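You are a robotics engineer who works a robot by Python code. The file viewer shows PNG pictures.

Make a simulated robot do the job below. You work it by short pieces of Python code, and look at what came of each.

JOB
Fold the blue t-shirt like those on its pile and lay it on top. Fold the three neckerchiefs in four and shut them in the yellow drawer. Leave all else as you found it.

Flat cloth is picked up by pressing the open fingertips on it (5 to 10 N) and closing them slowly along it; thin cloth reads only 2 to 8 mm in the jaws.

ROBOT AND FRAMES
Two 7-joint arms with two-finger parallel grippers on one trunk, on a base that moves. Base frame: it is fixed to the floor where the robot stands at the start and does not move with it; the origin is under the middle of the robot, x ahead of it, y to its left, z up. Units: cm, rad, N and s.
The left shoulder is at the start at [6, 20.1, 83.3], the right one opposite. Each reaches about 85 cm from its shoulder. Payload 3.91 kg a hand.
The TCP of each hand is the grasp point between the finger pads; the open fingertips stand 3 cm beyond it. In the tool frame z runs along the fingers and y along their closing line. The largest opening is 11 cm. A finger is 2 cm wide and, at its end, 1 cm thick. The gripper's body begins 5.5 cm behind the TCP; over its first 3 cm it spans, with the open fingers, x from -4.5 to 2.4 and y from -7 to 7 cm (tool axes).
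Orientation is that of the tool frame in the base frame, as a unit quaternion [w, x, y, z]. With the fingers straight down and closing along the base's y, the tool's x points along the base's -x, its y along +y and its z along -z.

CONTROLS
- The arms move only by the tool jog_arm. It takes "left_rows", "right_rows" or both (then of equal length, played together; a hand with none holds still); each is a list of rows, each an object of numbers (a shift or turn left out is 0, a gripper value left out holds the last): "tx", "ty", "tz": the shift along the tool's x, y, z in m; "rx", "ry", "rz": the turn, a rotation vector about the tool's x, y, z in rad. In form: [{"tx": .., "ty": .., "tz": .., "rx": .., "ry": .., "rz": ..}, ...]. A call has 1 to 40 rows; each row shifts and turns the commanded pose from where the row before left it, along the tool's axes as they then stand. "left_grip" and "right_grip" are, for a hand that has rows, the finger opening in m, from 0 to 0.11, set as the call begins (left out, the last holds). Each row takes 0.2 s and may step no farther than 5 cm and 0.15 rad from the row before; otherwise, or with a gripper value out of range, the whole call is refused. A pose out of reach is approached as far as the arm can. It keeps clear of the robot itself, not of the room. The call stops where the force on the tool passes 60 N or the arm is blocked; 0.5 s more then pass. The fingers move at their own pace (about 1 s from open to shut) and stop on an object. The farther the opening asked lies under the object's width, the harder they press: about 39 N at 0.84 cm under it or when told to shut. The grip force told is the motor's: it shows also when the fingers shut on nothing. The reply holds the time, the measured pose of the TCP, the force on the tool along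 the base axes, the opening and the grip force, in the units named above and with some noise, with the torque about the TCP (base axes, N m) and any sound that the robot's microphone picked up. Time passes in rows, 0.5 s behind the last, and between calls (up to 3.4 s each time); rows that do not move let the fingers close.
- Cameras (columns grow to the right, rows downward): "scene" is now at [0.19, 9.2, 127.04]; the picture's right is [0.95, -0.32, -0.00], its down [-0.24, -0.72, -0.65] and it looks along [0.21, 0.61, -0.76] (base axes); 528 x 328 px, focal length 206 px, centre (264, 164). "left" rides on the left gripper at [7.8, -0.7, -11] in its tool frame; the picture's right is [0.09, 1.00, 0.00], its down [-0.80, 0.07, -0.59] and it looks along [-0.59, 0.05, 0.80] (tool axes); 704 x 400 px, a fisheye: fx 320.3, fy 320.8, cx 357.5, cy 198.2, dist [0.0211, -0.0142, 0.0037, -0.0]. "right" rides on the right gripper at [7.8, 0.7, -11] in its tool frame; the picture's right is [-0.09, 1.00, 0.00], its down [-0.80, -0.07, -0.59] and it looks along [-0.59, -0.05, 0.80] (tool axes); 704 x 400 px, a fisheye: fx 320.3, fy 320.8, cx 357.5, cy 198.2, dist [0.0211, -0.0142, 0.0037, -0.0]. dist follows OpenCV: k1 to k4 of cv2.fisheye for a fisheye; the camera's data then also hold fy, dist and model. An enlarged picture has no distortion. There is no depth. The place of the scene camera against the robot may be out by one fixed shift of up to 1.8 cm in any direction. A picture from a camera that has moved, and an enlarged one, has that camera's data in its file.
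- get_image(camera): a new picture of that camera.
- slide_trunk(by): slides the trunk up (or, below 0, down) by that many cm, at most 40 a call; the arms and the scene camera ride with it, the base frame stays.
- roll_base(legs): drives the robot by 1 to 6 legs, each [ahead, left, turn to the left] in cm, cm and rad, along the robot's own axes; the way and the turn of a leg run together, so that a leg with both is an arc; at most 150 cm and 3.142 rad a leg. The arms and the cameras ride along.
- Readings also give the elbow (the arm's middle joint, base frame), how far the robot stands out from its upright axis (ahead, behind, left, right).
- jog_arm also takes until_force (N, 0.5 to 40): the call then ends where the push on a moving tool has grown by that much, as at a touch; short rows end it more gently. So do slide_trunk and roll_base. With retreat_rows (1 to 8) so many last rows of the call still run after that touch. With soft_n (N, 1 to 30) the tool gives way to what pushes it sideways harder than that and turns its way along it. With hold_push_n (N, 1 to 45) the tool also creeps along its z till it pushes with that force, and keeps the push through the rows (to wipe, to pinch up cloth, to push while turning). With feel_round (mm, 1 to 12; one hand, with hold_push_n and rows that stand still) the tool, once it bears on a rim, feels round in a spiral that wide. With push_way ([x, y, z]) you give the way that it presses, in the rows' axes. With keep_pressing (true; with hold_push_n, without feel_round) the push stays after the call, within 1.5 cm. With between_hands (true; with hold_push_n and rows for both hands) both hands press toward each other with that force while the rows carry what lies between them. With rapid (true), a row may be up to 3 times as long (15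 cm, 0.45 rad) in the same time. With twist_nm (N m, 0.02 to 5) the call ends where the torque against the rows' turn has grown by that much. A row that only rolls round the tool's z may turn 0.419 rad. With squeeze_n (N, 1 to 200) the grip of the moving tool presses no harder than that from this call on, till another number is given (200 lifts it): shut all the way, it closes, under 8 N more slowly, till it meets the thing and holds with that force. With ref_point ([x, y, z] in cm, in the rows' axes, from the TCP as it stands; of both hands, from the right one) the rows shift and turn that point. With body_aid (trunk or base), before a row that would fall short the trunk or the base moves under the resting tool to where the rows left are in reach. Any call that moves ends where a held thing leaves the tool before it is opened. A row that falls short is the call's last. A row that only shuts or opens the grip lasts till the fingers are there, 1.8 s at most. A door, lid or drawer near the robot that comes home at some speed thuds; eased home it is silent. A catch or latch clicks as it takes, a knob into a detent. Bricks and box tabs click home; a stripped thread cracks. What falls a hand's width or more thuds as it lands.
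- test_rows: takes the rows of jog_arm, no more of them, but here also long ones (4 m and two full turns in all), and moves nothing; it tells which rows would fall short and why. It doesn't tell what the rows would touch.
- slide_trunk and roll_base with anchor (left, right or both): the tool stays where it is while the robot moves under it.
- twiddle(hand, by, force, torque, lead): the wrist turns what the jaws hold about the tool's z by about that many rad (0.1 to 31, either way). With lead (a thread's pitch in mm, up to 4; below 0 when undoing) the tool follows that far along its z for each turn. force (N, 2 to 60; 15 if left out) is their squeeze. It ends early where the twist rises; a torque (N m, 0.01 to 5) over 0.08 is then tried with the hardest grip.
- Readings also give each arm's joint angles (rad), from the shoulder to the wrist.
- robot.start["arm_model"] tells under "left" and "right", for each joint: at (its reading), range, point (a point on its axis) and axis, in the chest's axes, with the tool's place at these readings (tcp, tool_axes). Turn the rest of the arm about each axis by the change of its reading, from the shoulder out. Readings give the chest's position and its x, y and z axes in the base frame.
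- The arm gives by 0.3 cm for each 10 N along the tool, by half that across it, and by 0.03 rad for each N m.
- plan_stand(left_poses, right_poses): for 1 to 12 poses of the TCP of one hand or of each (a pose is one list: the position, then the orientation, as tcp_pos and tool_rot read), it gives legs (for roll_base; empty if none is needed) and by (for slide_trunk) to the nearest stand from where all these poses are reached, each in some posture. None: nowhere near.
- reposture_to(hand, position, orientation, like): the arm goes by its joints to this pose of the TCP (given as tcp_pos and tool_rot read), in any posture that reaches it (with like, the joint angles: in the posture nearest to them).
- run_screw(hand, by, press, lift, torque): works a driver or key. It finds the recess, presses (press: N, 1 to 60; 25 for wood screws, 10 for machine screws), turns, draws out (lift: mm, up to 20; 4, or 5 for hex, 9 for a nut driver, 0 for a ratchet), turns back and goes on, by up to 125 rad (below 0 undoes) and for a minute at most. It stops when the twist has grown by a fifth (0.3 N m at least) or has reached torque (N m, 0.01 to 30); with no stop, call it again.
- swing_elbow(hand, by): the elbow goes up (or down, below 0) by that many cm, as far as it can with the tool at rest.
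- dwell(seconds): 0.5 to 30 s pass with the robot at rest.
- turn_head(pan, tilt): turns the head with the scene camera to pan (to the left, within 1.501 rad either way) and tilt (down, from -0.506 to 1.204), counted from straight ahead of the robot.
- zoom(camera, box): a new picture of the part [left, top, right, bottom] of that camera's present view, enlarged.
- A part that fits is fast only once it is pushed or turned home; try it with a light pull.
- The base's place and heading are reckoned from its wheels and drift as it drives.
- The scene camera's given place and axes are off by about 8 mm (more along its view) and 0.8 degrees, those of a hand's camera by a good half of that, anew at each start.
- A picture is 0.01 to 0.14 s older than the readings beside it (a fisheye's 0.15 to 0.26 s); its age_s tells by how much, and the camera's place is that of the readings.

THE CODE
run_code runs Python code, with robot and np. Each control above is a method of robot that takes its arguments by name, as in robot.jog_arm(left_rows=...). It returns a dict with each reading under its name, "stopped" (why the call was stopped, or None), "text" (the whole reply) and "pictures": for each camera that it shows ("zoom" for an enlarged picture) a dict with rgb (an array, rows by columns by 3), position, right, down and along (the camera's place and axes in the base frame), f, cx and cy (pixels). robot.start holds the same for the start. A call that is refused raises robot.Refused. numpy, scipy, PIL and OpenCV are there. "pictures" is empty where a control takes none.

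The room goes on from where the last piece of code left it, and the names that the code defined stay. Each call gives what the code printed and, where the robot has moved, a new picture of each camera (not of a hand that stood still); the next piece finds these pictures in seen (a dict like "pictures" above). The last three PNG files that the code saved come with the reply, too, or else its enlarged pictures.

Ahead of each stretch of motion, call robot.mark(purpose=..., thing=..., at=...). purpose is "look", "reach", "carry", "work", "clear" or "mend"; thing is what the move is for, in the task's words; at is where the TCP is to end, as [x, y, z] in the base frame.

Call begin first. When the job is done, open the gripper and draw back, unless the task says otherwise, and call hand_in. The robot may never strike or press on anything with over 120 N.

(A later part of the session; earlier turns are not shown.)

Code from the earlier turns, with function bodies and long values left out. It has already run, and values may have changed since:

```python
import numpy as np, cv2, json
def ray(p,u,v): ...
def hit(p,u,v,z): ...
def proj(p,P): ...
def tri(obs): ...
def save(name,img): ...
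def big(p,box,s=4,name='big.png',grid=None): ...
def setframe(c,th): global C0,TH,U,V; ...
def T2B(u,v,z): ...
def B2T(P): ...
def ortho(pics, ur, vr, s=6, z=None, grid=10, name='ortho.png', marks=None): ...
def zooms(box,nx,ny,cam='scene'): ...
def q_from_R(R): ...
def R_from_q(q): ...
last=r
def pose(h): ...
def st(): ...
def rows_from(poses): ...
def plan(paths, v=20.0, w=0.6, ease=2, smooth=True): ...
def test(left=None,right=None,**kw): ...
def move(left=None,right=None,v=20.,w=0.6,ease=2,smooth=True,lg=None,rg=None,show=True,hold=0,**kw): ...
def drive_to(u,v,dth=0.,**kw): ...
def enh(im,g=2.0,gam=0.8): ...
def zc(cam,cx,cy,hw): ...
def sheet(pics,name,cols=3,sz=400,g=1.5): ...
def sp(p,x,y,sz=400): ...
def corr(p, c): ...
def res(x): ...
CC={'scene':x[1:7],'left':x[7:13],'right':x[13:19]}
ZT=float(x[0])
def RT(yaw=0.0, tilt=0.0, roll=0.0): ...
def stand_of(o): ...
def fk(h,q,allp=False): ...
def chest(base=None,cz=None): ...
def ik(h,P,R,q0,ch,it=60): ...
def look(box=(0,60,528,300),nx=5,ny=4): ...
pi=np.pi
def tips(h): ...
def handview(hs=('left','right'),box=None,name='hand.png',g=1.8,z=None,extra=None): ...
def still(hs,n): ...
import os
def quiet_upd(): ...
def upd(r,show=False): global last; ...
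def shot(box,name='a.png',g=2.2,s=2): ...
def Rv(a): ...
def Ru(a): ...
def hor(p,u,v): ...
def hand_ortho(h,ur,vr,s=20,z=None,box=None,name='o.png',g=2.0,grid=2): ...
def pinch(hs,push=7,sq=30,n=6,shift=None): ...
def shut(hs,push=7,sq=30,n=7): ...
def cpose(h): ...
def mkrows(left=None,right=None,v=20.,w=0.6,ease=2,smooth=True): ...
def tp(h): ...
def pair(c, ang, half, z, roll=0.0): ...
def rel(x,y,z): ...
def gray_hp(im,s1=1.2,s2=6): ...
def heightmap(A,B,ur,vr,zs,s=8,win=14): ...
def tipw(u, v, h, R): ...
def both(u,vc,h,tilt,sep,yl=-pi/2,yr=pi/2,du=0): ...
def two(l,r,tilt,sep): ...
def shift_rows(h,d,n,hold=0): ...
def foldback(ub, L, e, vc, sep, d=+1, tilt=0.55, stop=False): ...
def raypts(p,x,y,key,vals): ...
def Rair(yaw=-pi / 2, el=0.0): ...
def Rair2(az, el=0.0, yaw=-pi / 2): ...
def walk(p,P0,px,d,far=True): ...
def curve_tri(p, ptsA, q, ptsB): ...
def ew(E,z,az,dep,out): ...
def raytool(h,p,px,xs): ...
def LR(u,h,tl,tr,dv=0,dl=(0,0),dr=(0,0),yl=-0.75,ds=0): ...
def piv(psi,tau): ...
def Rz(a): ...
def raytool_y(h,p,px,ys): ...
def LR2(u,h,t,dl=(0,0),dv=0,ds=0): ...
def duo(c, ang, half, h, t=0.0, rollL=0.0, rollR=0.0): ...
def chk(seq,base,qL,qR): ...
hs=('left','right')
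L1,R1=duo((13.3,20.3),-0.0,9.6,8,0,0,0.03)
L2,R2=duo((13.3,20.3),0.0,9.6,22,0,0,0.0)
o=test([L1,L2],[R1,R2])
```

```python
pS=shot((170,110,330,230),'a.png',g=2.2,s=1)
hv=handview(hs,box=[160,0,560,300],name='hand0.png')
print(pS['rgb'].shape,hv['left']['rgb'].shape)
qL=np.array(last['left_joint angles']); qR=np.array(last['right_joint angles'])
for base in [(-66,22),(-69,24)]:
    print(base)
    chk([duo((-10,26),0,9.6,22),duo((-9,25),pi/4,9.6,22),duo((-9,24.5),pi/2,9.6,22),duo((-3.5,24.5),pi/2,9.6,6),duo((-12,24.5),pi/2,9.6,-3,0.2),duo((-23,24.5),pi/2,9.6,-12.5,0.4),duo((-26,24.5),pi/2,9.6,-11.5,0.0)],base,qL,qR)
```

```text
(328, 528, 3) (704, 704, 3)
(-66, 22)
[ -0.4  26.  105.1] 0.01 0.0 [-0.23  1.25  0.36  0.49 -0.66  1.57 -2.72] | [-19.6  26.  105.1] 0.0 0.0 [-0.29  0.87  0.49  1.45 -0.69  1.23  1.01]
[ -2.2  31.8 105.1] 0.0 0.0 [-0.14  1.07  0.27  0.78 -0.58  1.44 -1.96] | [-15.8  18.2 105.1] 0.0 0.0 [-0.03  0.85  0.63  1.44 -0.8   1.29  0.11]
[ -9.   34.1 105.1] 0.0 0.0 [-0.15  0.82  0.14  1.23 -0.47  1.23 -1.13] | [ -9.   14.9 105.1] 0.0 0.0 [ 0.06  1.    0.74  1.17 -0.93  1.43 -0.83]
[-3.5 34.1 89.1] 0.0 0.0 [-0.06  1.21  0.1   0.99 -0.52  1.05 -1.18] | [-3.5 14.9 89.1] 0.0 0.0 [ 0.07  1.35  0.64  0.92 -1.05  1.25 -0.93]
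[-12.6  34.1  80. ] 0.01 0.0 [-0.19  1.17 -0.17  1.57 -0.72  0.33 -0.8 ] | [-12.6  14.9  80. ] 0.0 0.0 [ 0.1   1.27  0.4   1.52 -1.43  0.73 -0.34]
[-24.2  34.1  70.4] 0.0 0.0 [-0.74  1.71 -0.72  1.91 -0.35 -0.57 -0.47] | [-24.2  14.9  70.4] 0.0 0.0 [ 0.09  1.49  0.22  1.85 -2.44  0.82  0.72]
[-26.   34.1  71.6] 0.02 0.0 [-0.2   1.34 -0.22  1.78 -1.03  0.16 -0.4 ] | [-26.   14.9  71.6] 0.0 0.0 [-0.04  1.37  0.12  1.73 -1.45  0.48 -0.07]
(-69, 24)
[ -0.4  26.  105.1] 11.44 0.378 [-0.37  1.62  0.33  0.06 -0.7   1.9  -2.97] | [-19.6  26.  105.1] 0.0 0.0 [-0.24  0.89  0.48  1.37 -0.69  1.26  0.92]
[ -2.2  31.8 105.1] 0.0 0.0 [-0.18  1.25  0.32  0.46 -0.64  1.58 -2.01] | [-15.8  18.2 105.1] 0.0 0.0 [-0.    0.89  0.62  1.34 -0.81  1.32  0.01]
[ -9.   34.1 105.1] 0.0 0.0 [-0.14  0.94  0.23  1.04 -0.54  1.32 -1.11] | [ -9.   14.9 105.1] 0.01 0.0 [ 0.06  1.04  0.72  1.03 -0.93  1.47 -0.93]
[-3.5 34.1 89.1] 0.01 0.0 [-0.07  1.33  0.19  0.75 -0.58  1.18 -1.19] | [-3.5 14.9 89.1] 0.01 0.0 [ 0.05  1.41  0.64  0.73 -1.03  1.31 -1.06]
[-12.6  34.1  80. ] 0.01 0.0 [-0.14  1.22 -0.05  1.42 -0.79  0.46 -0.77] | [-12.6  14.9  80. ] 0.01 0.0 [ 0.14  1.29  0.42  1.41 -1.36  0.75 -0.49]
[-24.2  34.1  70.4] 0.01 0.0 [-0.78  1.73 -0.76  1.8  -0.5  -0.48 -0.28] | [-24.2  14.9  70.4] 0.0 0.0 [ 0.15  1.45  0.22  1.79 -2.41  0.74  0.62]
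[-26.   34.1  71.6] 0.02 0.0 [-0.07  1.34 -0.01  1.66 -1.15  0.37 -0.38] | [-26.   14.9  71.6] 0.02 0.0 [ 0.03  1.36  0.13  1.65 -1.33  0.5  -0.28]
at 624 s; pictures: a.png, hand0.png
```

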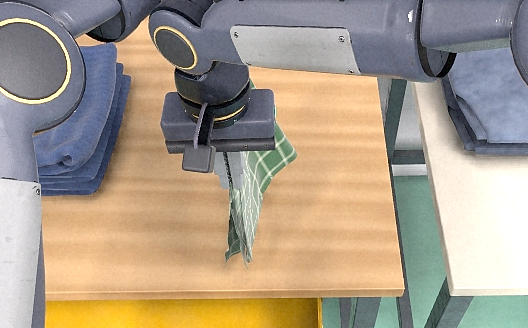

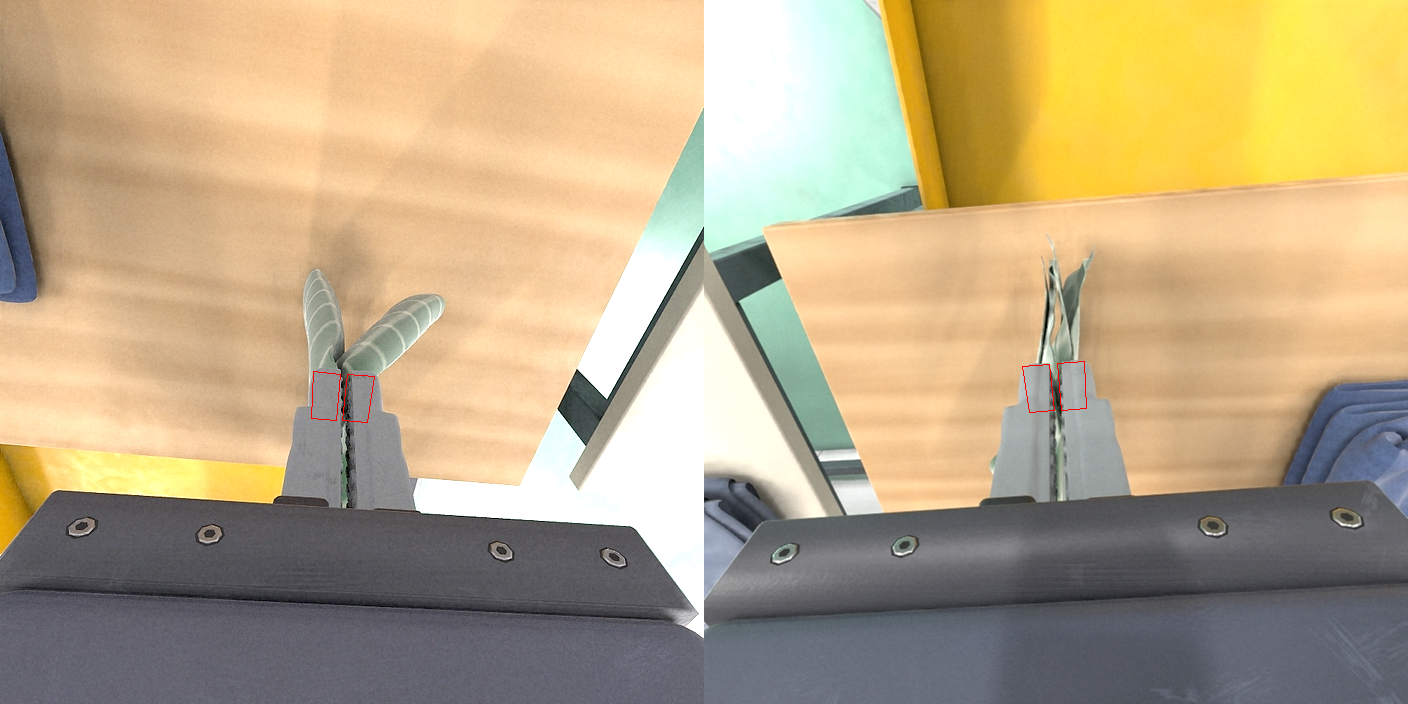

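```python
for nm,obs in dict(splay=[(hv['left'],443,298),(pS,296,156)],nearL=[(hv['right'],388,255),(pS,225,261)],nearR=[(hv['right'],347,238),(pS,248,266)]).items():
    X,e=tri(obs); print(nm,B2T(X).round(1),np.round(e,2))
print(raypts(hv['left'],317,270,'z',[83,84,85]))
def chk(seq,base,qL,qR,cz=None):
    for L,Rr in seq:
        qL,e1,a1=ik('left',L[0],L[1],qL,chest(base,cz)); qR,e2,a2=ik('right',Rr[0],Rr[1],qR,chest(base,cz))
        print(B2T(L[0]).round(1),round(e1,2),round(a1,3),qL.round(2),'|',B2T(Rr[0]).round(1),round(e2,2),round(a2,3),qR.round(2))
    return qL,qR
a,b=chk([duo((14.5,20.3),pi/4,9.6,22),duo((16,19),pi/2,9.6,22)],(-42,15),qL,qR)
for base,cz in [((-67,20.5),101),((-67,20.5),96)]:
    print(base,cz)
    chk([duo((-9,24.5),pi/2,9.6,10),duo((-3.5,24.5),pi/2,9.6,6),duo((-12,24.5),pi/2,9.6,-3,0.2),duo((-23,24.5),pi/2,9.6,-12.5,0.4),duo((-26,24.5),pi/2,9.6,-11.5,0.0)],base,a,b,cz)
```

```text
splay [21.6 12.7 83.1] [0.23 0.23]
nearL [ 3.2 23.3 82.7] [0.22 0.22]
nearR [ 1.6 20.1 83.9] [0.04 0.04]
[array([22.8, 22.3, 83. ]), array([23. , 22.2, 84. ]), array([23.2, 22.2, 85. ])]
[ 21.3  27.1 105.1] 0.01 0.0 [-0.1   1.03  0.26  0.85 -0.56  1.41 -1.98] | [  7.7  13.5 105.1] 0.0 0.0 [-0.08  0.88  0.63  1.42 -0.81  1.29  0.15]
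[ 16.   28.6 105.1] 0.0 0.0 [-0.13  0.83  0.12  1.19 -0.46  1.24 -1.18] | [ 16.    9.4 105.1] 0.02 0.0 [ 0.01  1.04  0.73  1.1  -0.93  1.46 -0.83]
(-67, 20.5) 101
[-9.  34.1 93.1] 0.0 0.0 [-0.13  0.83  0.12  1.18 -0.46  1.25 -1.18] | [-9.  14.9 93.1] 0.0 0.0 [ 0.01  1.04  0.74  1.09 -0.93  1.46 -0.84]
[-3.5 34.1 89.1] 0.02 0.0 [-0.11  1.04  0.12  0.9  -0.46  1.3  -1.25] | [-3.5 14.9 89.1] 0.0 0.0 [-0.04  1.22  0.7   0.79 -0.98  1.48 -0.98]
[-12.6  34.1  80. ] 0.01 0.0 [-0.15  0.87 -0.03  1.62 -0.65  0.59 -0.94] | [-12.6  14.9  80. ] 0.01 0.0 [ 0.08  1.06  0.58  1.54 -1.23  0.95 -0.48]
[-24.2  34.1  70.4] 0.0 0.0 [-0.78  1.29 -0.79  2.12 -0.63 -0.43 -0.45] | [-24.2  14.9  70.4] 0.0 0.0 [-0.04  1.15  0.31  2.03 -2.08  0.76  0.57]
[-26.   34.1  71.6] 0.0 0.0 [-0.07  0.95  0.02  1.94 -0.94  0.45 -0.59] | [-26.   14.9  71.6] 0.02 0.0 [-0.01  1.09  0.35  1.86 -1.21  0.71 -0.25]
(-67, 20.5) 96
[-9.  34.1 93.1] 0.0 0.0 [-0.16  0.79  0.13  1.1  -0.44  1.37 -1.2 ] | [-9.  14.9 93.1] 0.0 0.0 [-0.03  0.99  0.76  1.01 -0.9   1.57 -0.87]
[-3.5 34.1 89.1] 0.02 0.0 [-0.13  1.    0.12  0.83 -0.45  1.41 -1.27] | [-3.5 14.9 89.1] 0.0 0.0 [-0.09  1.18  0.71  0.71 -0.96  1.59 -1.01]
[-12.6  34.1  80. ] 0.01 0.0 [-0.15  0.77  0.02  1.61 -0.62  0.71 -0.97] | [-12.6  14.9  80. ] 0.02 0.001 [ 0.08  0.98  0.64  1.53 -1.15  1.04 -0.53]
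[-24.2  34.1  70.4] 0.0 0.0 [-0.83  1.11 -0.81  2.17 -0.82 -0.32 -0.35] | [-24.2  14.9  70.4] 0.0 0.0 [-0.06  1.    0.36  2.08 -1.91  0.75  0.44]
[-26.   34.1  71.6] 0.02 0.0 [-0.07  0.81  0.08  1.97 -0.83  0.56 -0.69] | [-26.   14.9  71.6] 0.02 0.0 [ 0.03  0.98  0.47  1.89 -1.12  0.82 -0.31]
at 624 s; pictures: none, as the robot has not moved
```

```python
robot.mark(purpose='carry',thing='green neckerchief',at=[float(x) for x in T2B(-24.5,34.1,71.3)])
ws=[duo((13.3+2.2*s,20.3-1.3*s),s*(pi/2-0.015),9.6,22) for s in np.linspace(0,1,7)[1:]]
Lw=[w[0] for w in ws]; Rw=[w[1] for w in ws]
o=test(Lw,Rw)
if 'every row is in reach' in o['text']:
    r=move(Lw,Rw,v=15,w=0.6)
    if not r['stopped']:
        drive_to(-67.3,20.8,-0.018)
        shot((150,100,370,300),'a.png',g=2.0,s=1.6)
```

```text
TEST(14 rows): every row is in reach
  > stops so far: 1
t=627.2 base(u,v)=[-42.1  15. ] head=-0.018 chest z=113.2
  left uvz [ 15.6  28.5 105.1] z-ax [ 0. -0. -1.] y-ax [ 1.   -0.01  0.  ] w 0.25 gf 38.9 F [0.3, -0.4, -0.2] q [-0.124, 0.78, 0.098, 1.26, -0.44, 1.203, -1.187]
  right uvz [ 15.4   9.3 105. ] z-ax [ 0.    0.01 -1.  ] y-ax [-1.    0.02 -0.  ] w 0.28 gf 29.2 F [0.1, 0.6, -0.1] q [-0.009, 1.018, 0.714, 1.141, -0.908, 1.426, -0.798]
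leg [-25.277   5.305  -0.   ]
  > stops so far: 1
t=629.7 base(u,v)=[-67.   20.6] head=-0.022 chest z=113.2
  left uvz [ -9.7  34.5 105.1] z-ax [ 0. -0. -1.] y-ax [ 1.   -0.01  0.  ] w 0.25 gf 39.0 F [0.4, -0.4, -0.1] q [-0.122, 0.78, 0.098, 1.262, -0.44, 1.203, -1.189]
  right uvz [-10.   15.2 105.1] z-ax [ 0.    0.01 -1.  ] y-ax [-1.    0.02 -0.  ] w 0.28 gf 30.2 F [0.2, 0.4, 0.2] q [-0.007, 1.016, 0.714, 1.141, -0.908, 1.426, -0.803]
at 631 s; pictures: scene, right, left, a.png
```

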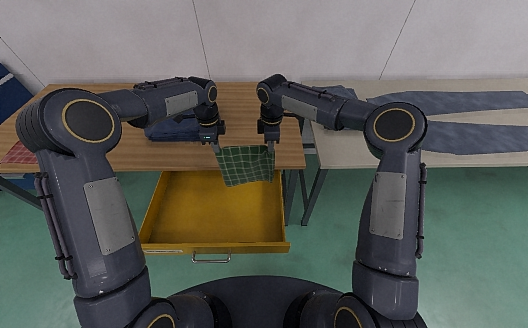

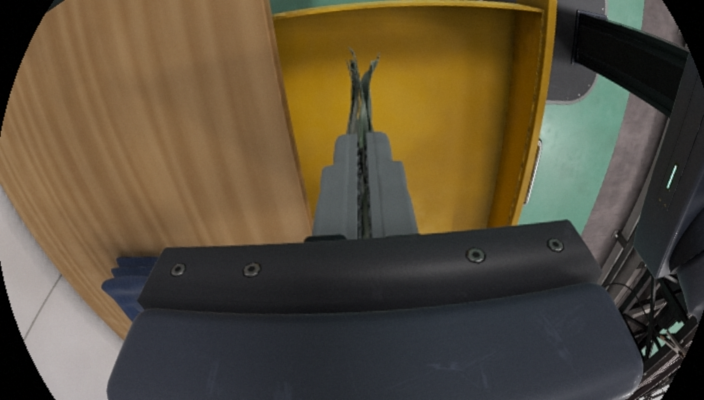

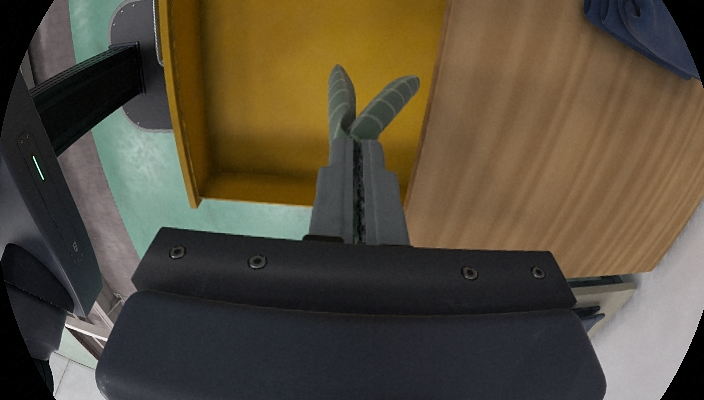

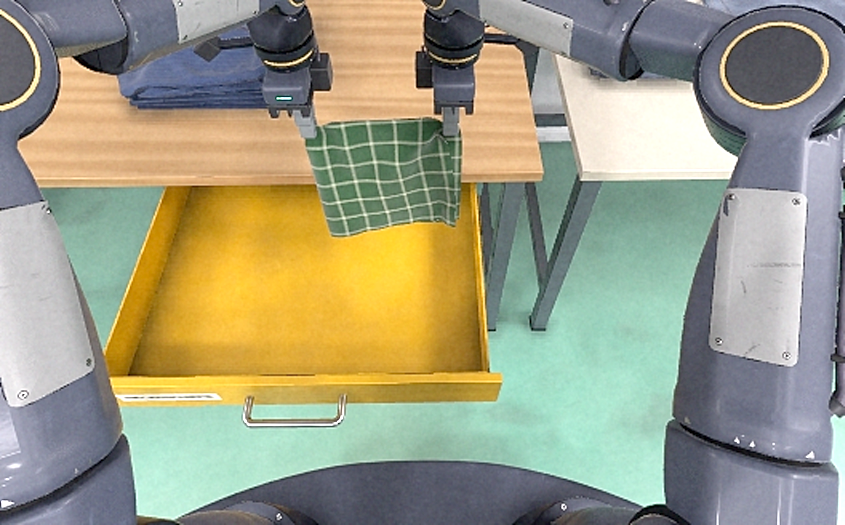

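```python
pS=shot((205,130,290,195),'a.png',g=2.0,s=2)
pR=corr(robot.zoom(camera='right',box=[260,0,560,200])['pictures']['zoom'],CC['right'])
pL=corr(robot.zoom(camera='left',box=[140,30,440,230])['pictures']['zoom'],CC['left'])
save('b.png',np.hstack([enh(pL['rgb'],2.0),enh(pR['rgb'],2.0)])); print(pL['rgb'].shape,pR['rgb'].shape)
```

```text
(704, 704, 3) (704, 704, 3)
at 632 s; pictures: a.png, b.png
```

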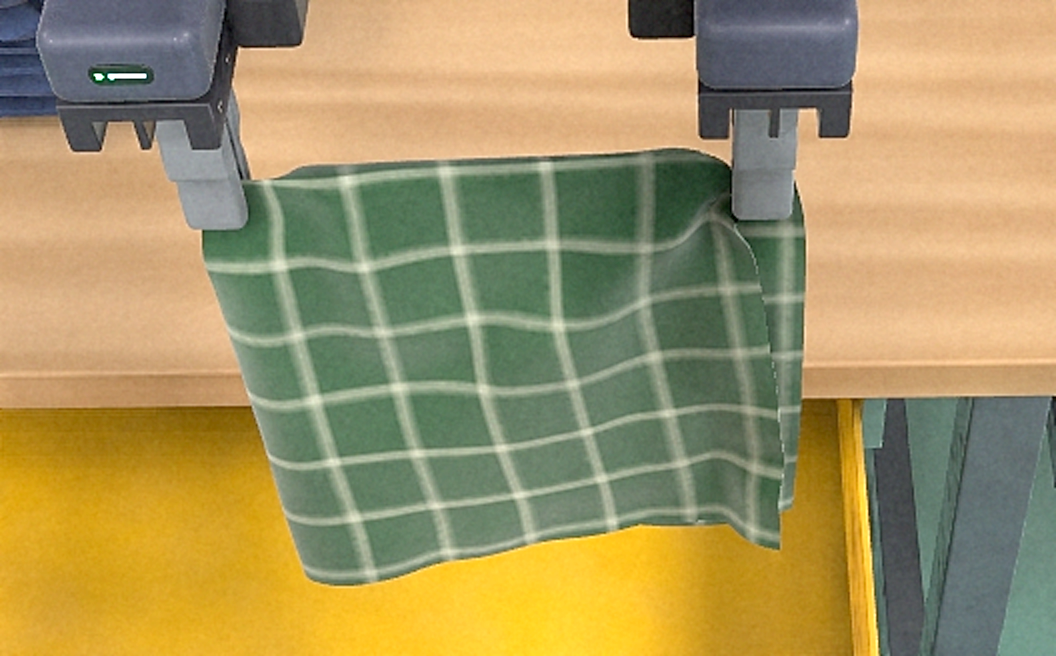

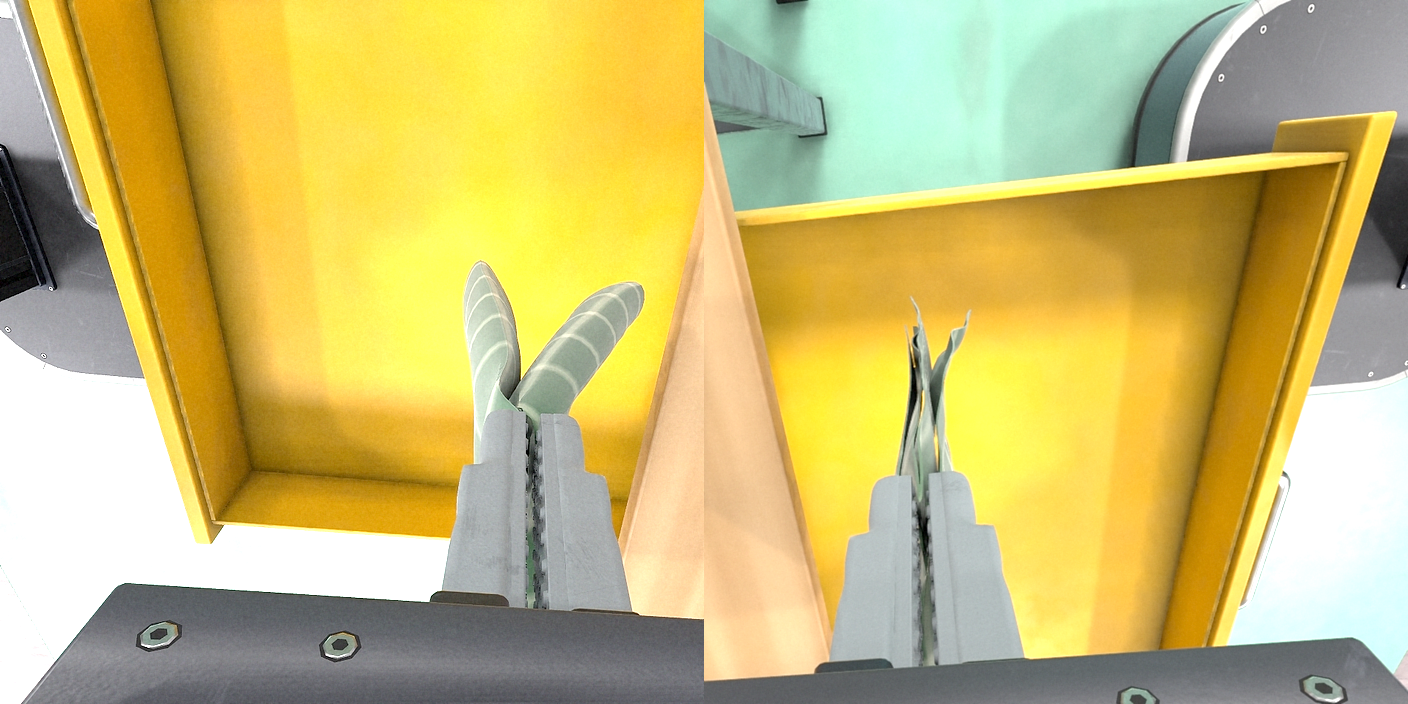

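```python
X,e=tri([(pL,217,521),(pR,1343-704,162)]); print('inner top corner',B2T(X).round(2),np.round(e,2)); ui=B2T(X)[0]
X2,e=tri([(pL,196,542),(pR,1396-704,112)]); print('front outer top corner',B2T(X2).round(2),np.round(e,2))
X3,e=tri([(pL,212,542),(pR,1353-704,117)]); print('front inner top corner',B2T(X3).round(2),np.round(e,2))
print('L floor corner',raypts(pL,251,471,'u',[ui]),raypts(pL,251,471,'v',[B2T(X)[1]]))
print('L floor line',raypts(pL,155,0,'u',[ui,ui+0.4]),'R',raypts(pR,1262-704,180,'u',[ui]),raypts(pR,1162-704,640,'u',[ui]))
print('L top line',raypts(pL,85,0,'z',[B2T(X)[2]]),'R',raypts(pR,1207-704,640,'z',[B2T(X)[2]]))
print('table edge',raypts(pL,700,230,'z',[80,78]),raypts(pL,622,540,'z',[80,78]),raypts(pR,738-704,225,'z',[80,78]),raypts(pR,830-704,650,'z',[80,78]))
print('side top',raypts(pR,745-704,222,'z',[B2T(X)[2]]))
```

```text
inner top corner [-34.66  10.21  75.17] [0.13 0.13]
front outer top corner [-36.56   8.23  75.72] [0.03 0.03]
front inner top corner [-34.95   8.22  75.41] [0.34 0.34]
L floor corner [array([-34.7,  10.3,  67.1])] [array([-34.7,  10.2,  67. ])]
L floor line [array([-34.7,  44.7,  64.9]), array([-34.3,  44.7,  65.8])] R [array([-34.7,  11.2,  66.5])] [array([-34.7,  55.2,  65.6])]
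L top line [array([-33.4,  44. ,  75.2])] R [array([-34.3,  46.6,  75.2])]
table edge [array([-0.3, 36.6, 80. ]), array([ 0.3, 36.3, 78. ])] [array([-0.9, 14.6, 80. ]), array([-0.3, 13.1, 78. ])] [array([-1. ,  9.3, 80. ]), array([-0.5,  9.4, 78. ])] [array([-0.1, 39.7, 80. ]), array([ 0.5, 41.5, 78. ])]
side top [array([-0.2,  9.4, 75.2])]
at 632 s; pictures: none, as the robot has not moved
```

```python
r=upd(robot.slide_trunk(by=-14),show=True)
ZF=67.0
def dw(u,hf,t,vc,ang=-0.02,half=9.6,uref=-10):
    # pose pair in the drawer: u centre, hf fingertip height over the drawer floor, t tilt
    c=(u,vc+ang*(u-uref))
    d=np.array([np.cos(pi/2+ang),np.sin(pi/2+ang)])
    RL=Rz(ang)@Rv(t)@RT(-pi/2); RR=Rz(ang)@Rv(t)@RT(pi/2)
    a=np.array(c)+half*d; b=np.array(c)-half*d; h=ZF+hf-ZT-0.1
    return tipw(a[0],a[1],h,RL),tipw(b[0],b[1],h,RR)
SW=[(-3.2,19.9,0),(-6,18.7,0),(-9,17.3,0.02),(-13,13.9,0.06),(-18,8.9,0.11),(-22.5,4.2,0.15),(-25.2,1.4,0.15)]
ws=[dw(*s,24.85) for s in SW]
Lw=[w[0] for w in ws]; Rw=[w[1] for w in ws]
o=test(Lw,Rw)
shot((170,110,350,260),'a.png',g=2.0,s=1.6)
```

```text
> stops so far: 1
t=634.7 base(u,v)=[-67.   20.6] head=-0.022 chest z=99.2
  left uvz [-9.7 34.4 91.2] z-ax [ 0. -0. -1.] y-ax [ 1.   -0.01  0.  ] w 0.25 gf 39.2 F [0.0, -0.6, 0.0] q [-0.126, 0.778, 0.094, 1.26, -0.438, 1.206, -1.19]
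  right uvz [-9.9 15.2 91.2] z-ax [ 0.    0.01 -1.  ] y-ax [-1.    0.02 -0.  ] w 0.28 gf 30.2 F [0.0, 0.4, -0.1] q [-0.01, 1.016, 0.712, 1.138, -0.904, 1.428, -0.805]
TEST(13 rows): every row is in reach
at 636 s; pictures: scene, right, left, a.png
```

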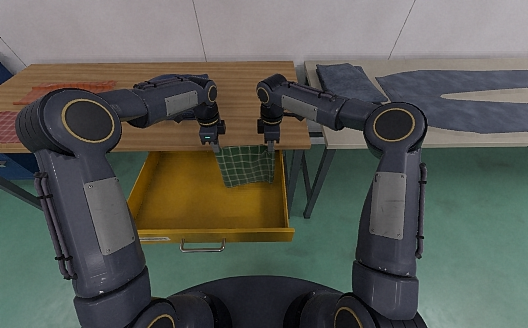

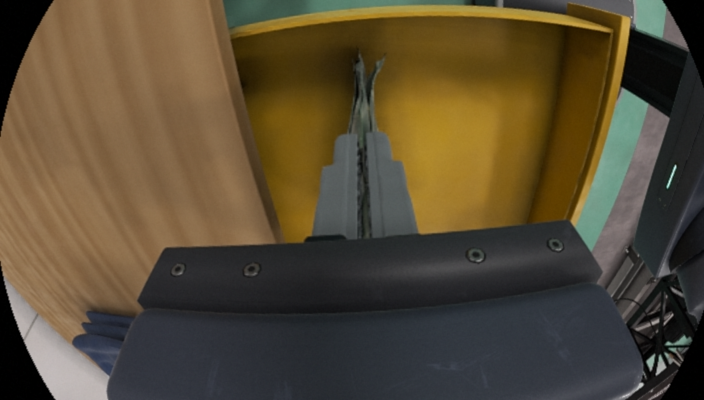

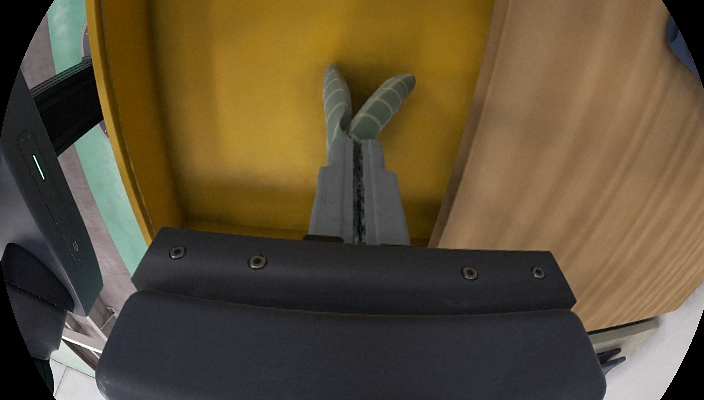

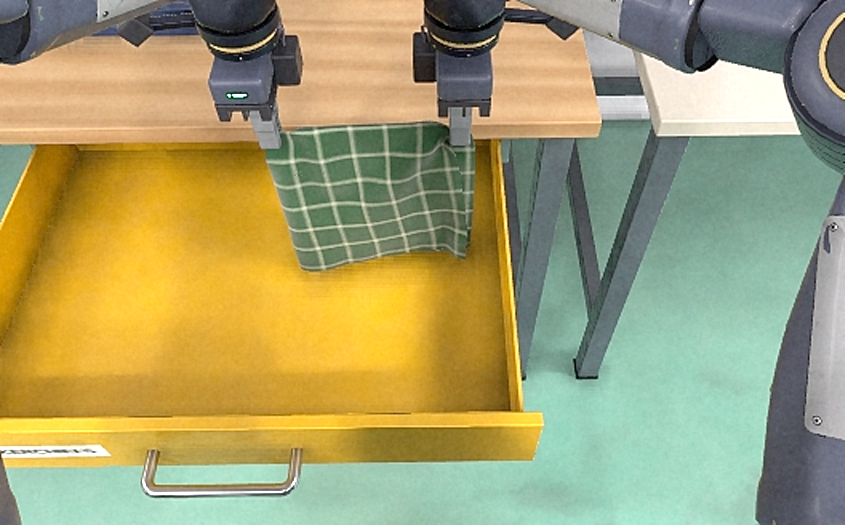

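```python
move(Lw[:4],Rw[:4],v=8)
shot((190,120,310,230),'a.png',g=2.0,s=1.8)
handview(hs,box=[200,0,520,240],name='hand0.png',g=2.2)
```

```text
> stops so far: 1
t=638.9 base(u,v)=[-67.   20.6] head=-0.022 chest z=99.2
  left uvz [-12.9  34.5  83.8] z-ax [ 0.06 -0.01 -1.  ] y-ax [ 1.   -0.02  0.06] w 0.25 gf 38.6 F [0.2, -0.4, -0.2] q [-0.106, 0.78, 0.051, 1.527, -0.508, 0.887, -1.108]
  right uvz [-13.4  15.3  83.8] z-ax [ 0.06  0.   -1.  ] y-ax [-1.    0.02 -0.06] w 0.28 gf 29.8 F [0.3, 0.5, 0.2] q [0.047, 1.014, 0.653, 1.424, -1.005, 1.166, -0.632]
at 639 s; pictures: scene, right, left, a.png, hand0.png
```

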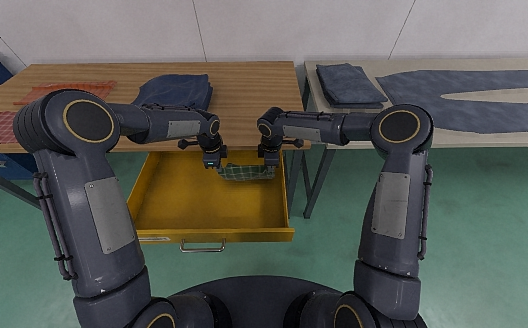

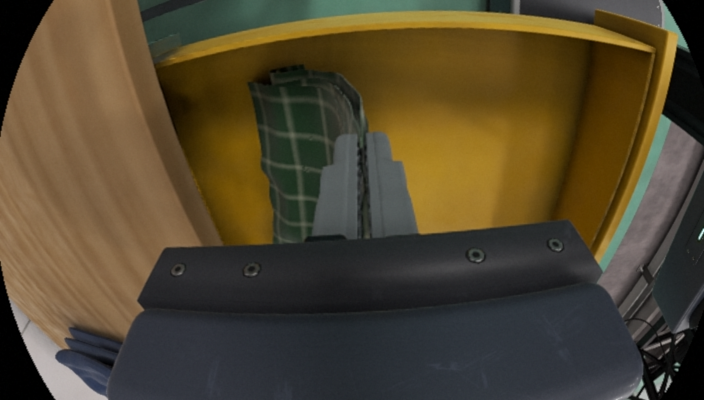

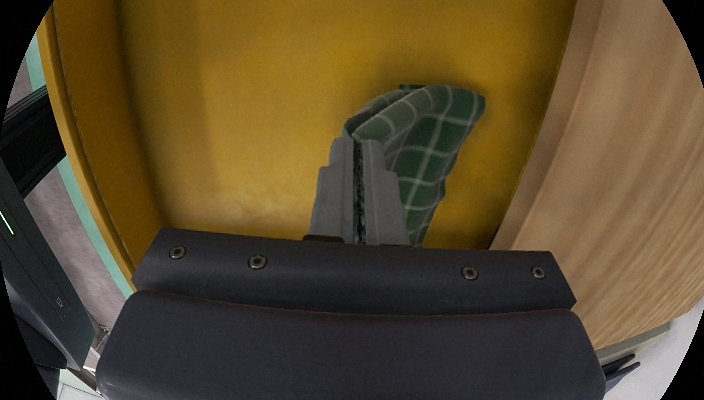

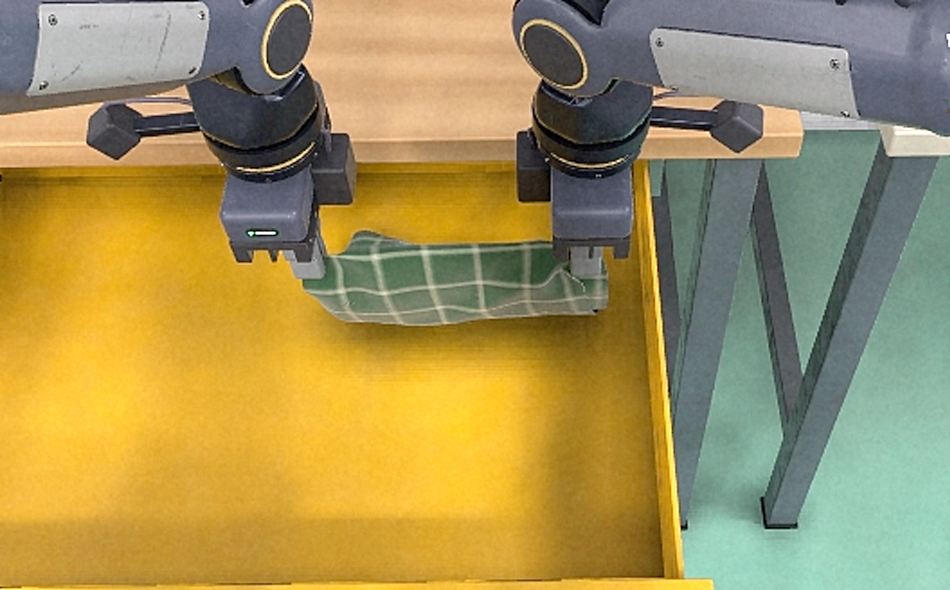

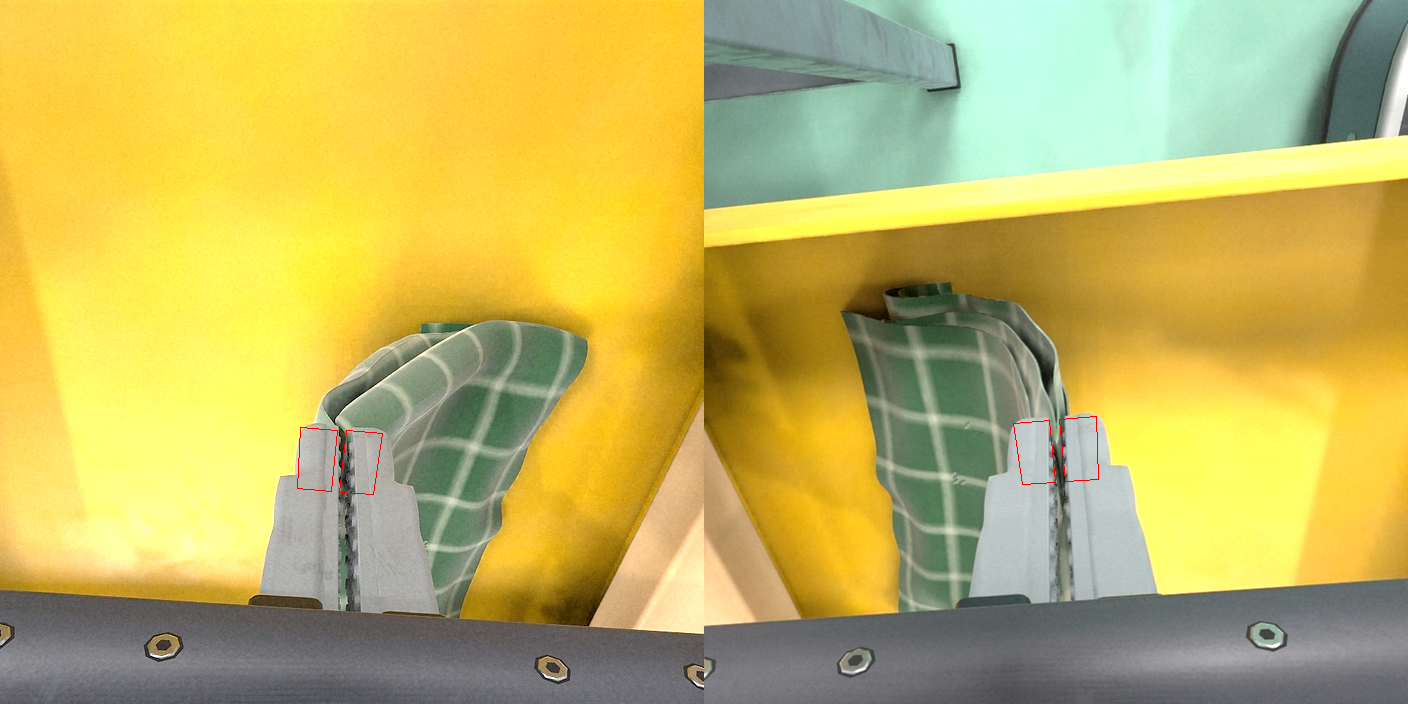

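```python
hv=handview(hs,box=[230,40,490,160],name='hand0.png',g=2.6)
hv0=handview(hs,box=[200,0,520,240],name='x.png',g=2.2); os.remove('x.png')
for nm,h,x,y in [('R top edge','right',843-704,312),('R loop','right',886-704,292),('R tip','right',950-704,285),('L top corner','left',587,342),('L bit a','left',421,327),('L bit b','left',470,326)]:
    print(nm,raypts(hv0[h],x,y,'z',[67.1,68]))
```

```text
R top edge [array([-2. , 14.2, 67.1]), array([-2.4, 14. , 68. ])]
R loop [array([-4.5, 13.5, 67.1]), array([-4.8, 13.3, 68. ])]
R tip [array([-7.6, 13.5, 67.1]), array([-7.8, 13.3, 68. ])]
L top corner [array([ 0.7, 34.1, 67.1]), array([ 0.2, 34.3, 68. ])]
L bit a [array([-8. , 34.4, 67.1]), array([-8.2, 34.6, 68. ])]
L bit b [array([-5.5, 34.6, 67.1]), array([-5.8, 34.8, 68. ])]
at 639 s; pictures: hand0.png
```

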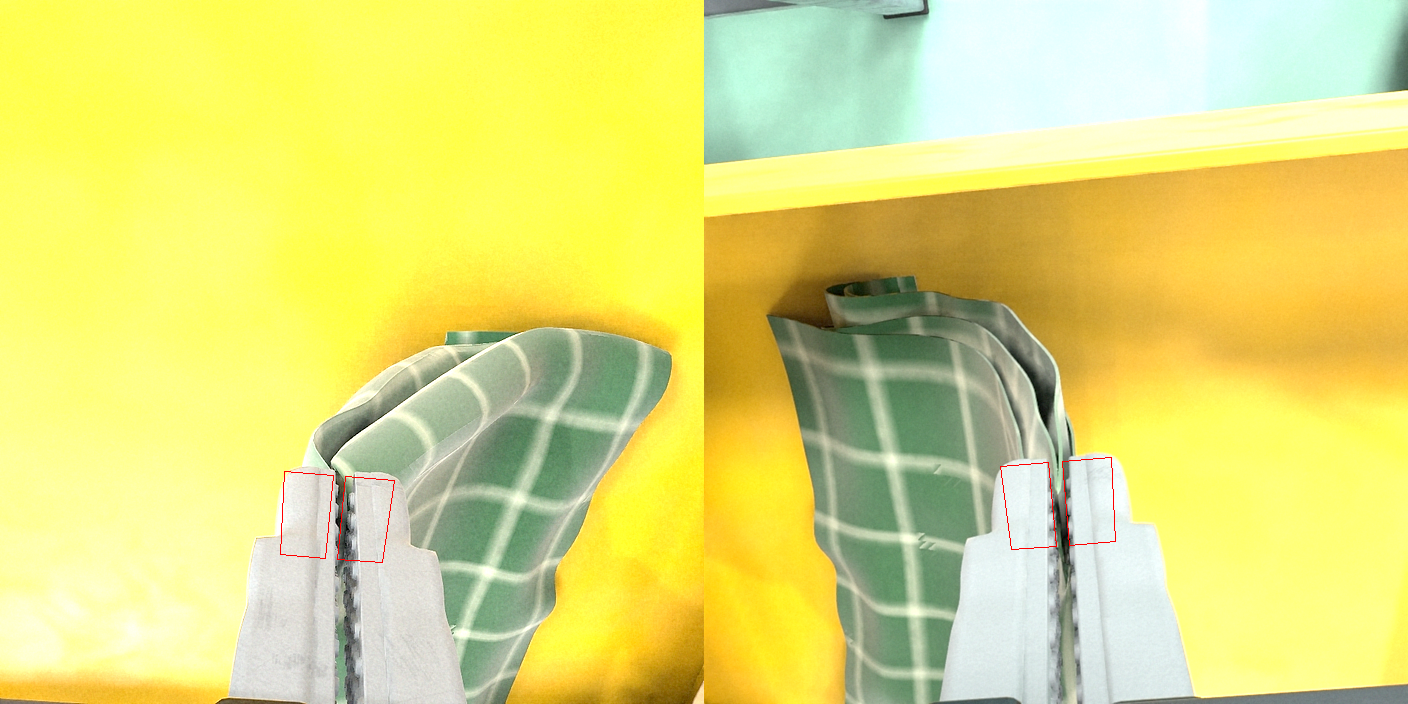

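```python
robot.mark(purpose='mend',thing='green neckerchief',at=[float(x) for x in dw(-15.4,18.0,0.15,24.85)[0][0]])
ws=[dw(-14.8,15.5,0.1,24.85),dw(-15.6,17.9,0.15,24.85)]
Lw=[w[0] for w in ws]; Rw=[w[1] for w in ws]
o=test(Lw,Rw)
if 'every row is in reach' in o['text']:
    move(Lw,Rw,v=6)
    shot((190,120,310,230),'a.png',g=2.0,s=1.5)
    hv=handview(hs,box=[230,20,490,160],name='hand0.png',g=2.4)
```

```text
TEST(2 rows): every row is in reach
  > stops so far: 1
t=640.8 base(u,v)=[-67.   20.6] head=-0.022 chest z=99.2
  left uvz [-15.9  34.5  87.8] z-ax [ 0.15  0.   -0.99] y-ax [ 0.99 -0.02  0.15] w 0.25 gf 39.1 F [-0.3, -0.5, -0.2] q [-0.173, 0.611, 0.03, 1.703, -0.553, 0.819, -1.016]
  right uvz [-16.3  15.4  87.9] z-ax [ 0.15 -0.01 -0.99] y-ax [-0.99  0.02 -0.15] w 0.28 gf 29.2 F [0.2, 0.5, 0.3] q [0.031, 0.86, 0.668, 1.593, -1.018, 1.119, -0.527]
at 641 s; pictures: scene, right, left, a.png, hand0.png
```

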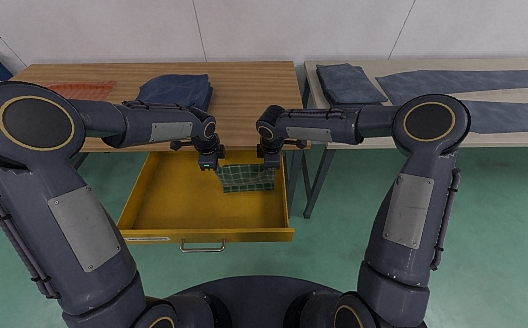

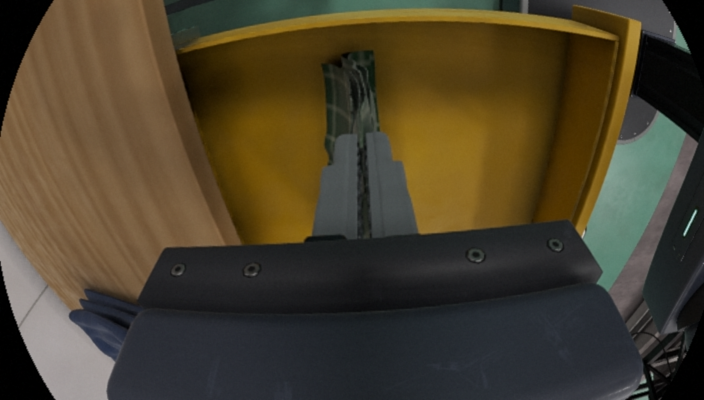

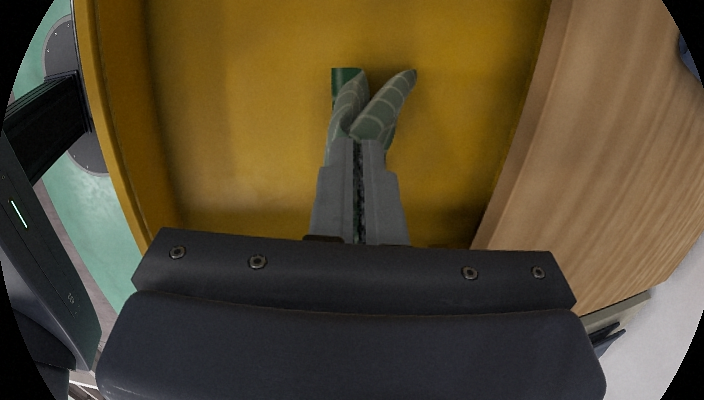

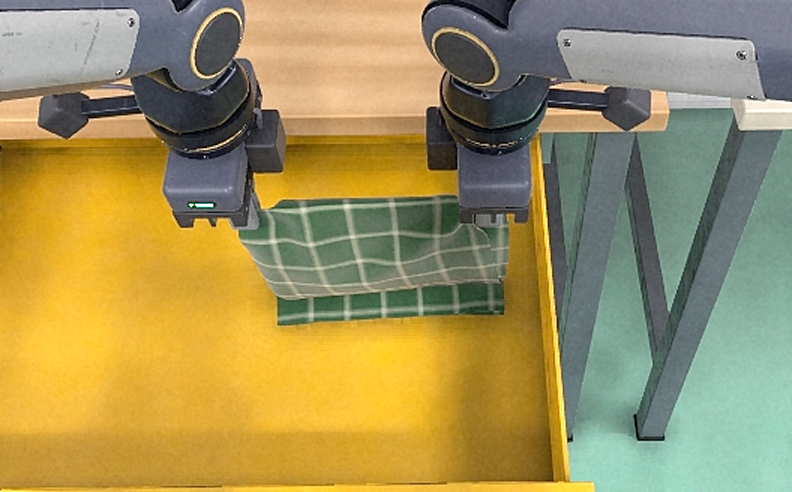

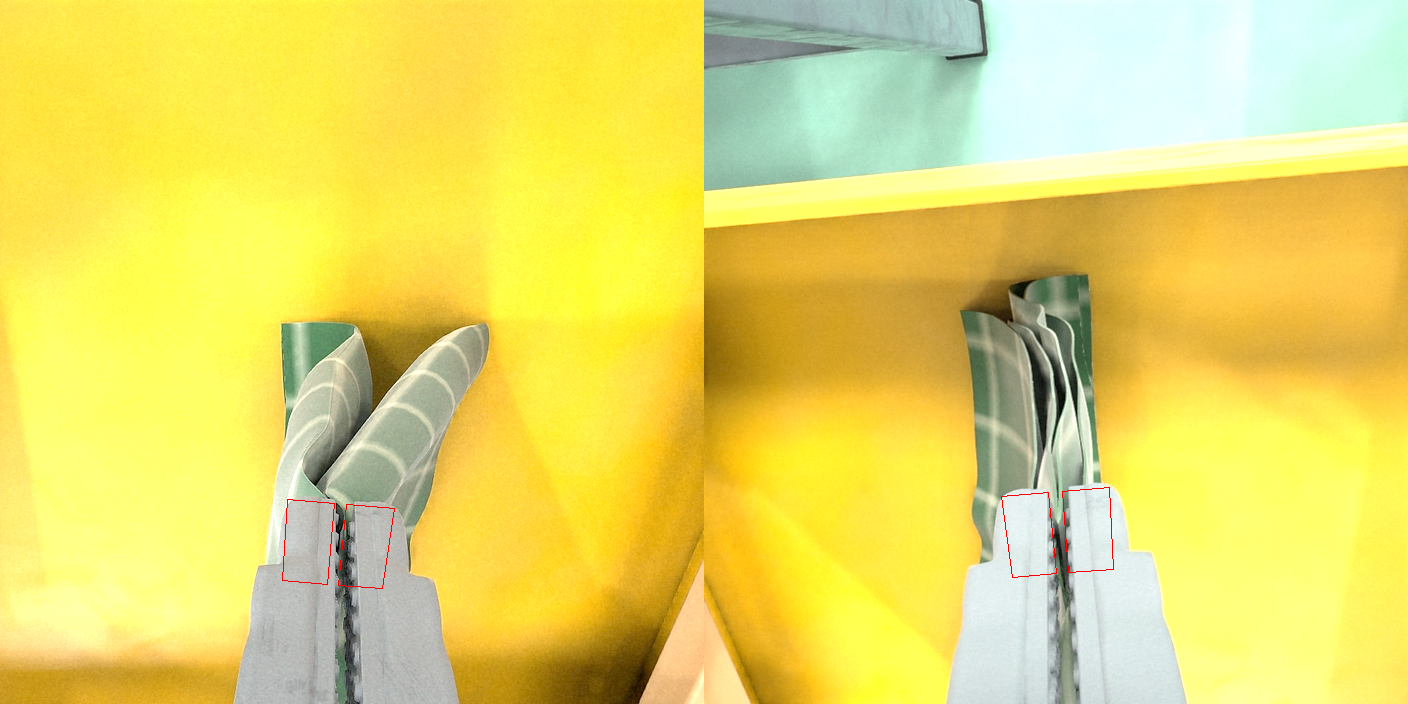

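```python
pS=shot((210,155,290,205),'a.png',g=2.0,s=2)
print(pS['rgb'].shape)
pS0=shot((190,120,310,230),'x.png',g=2.0,s=1.5); os.remove('x.png')
for nm,obs in dict(L=[(hv['left'],282,323),(pS0,277/1.5,325/1.5)],R=[(hv['right'],1087-704,275),(pS0,504/1.5,315/1.5)]).items():
    X,e=tri(obs); print(nm,B2T(X).round(2),np.round(e,2))
```

```text
(328, 528, 3)
L [-15.26  34.99  67.35] [0.13 0.13]
R [-14.58  13.69  66.63] [0.1 0.1]
at 641 s; pictures: a.png
```

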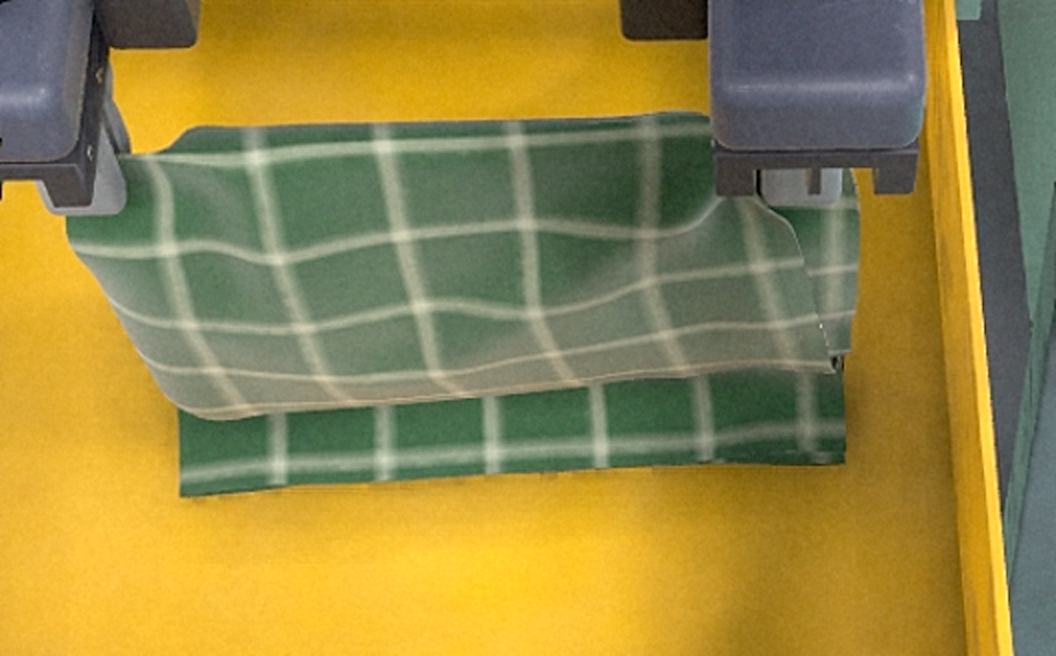

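```python
ws=[dw(-15.6,21.3,0.32,24.85)]
Lw=[w[0] for w in ws]; Rw=[w[1] for w in ws]
o=test(Lw,Rw)
if 'every row is in reach' in o['text']:
    move(Lw,Rw,v=6,w=0.3)
    pS=shot((200,140,300,205),'a.png',g=2.0,s=1.8)
    hv=handview(hs,box=[260,10,460,160],name='hand0.png',g=2.4)
```

```text
TEST(2 rows): every row is in reach
  > stops so far: 1
t=642.5 base(u,v)=[-67.   20.6] head=-0.022 chest z=99.2
  left uvz [-16.3  34.6  91.2] z-ax [ 0.32 -0.01 -0.95] y-ax [ 0.95 -0.02  0.32] w 0.25 gf 39.1 F [-0.3, -0.9, -0.2] q [-0.239, 0.482, -0.009, 1.824, -0.654, 0.689, -0.913]
  right uvz [-16.8  15.3  91.2] z-ax [ 0.32 -0.   -0.95] y-ax [-0.95  0.02 -0.32] w 0.28 gf 29.7 F [0.0, 0.8, -0.5] q [0.023, 0.74, 0.686, 1.719, -1.129, 1.031, -0.398]
at 643 s; pictures: scene, right, left, a.png, hand0.png
```

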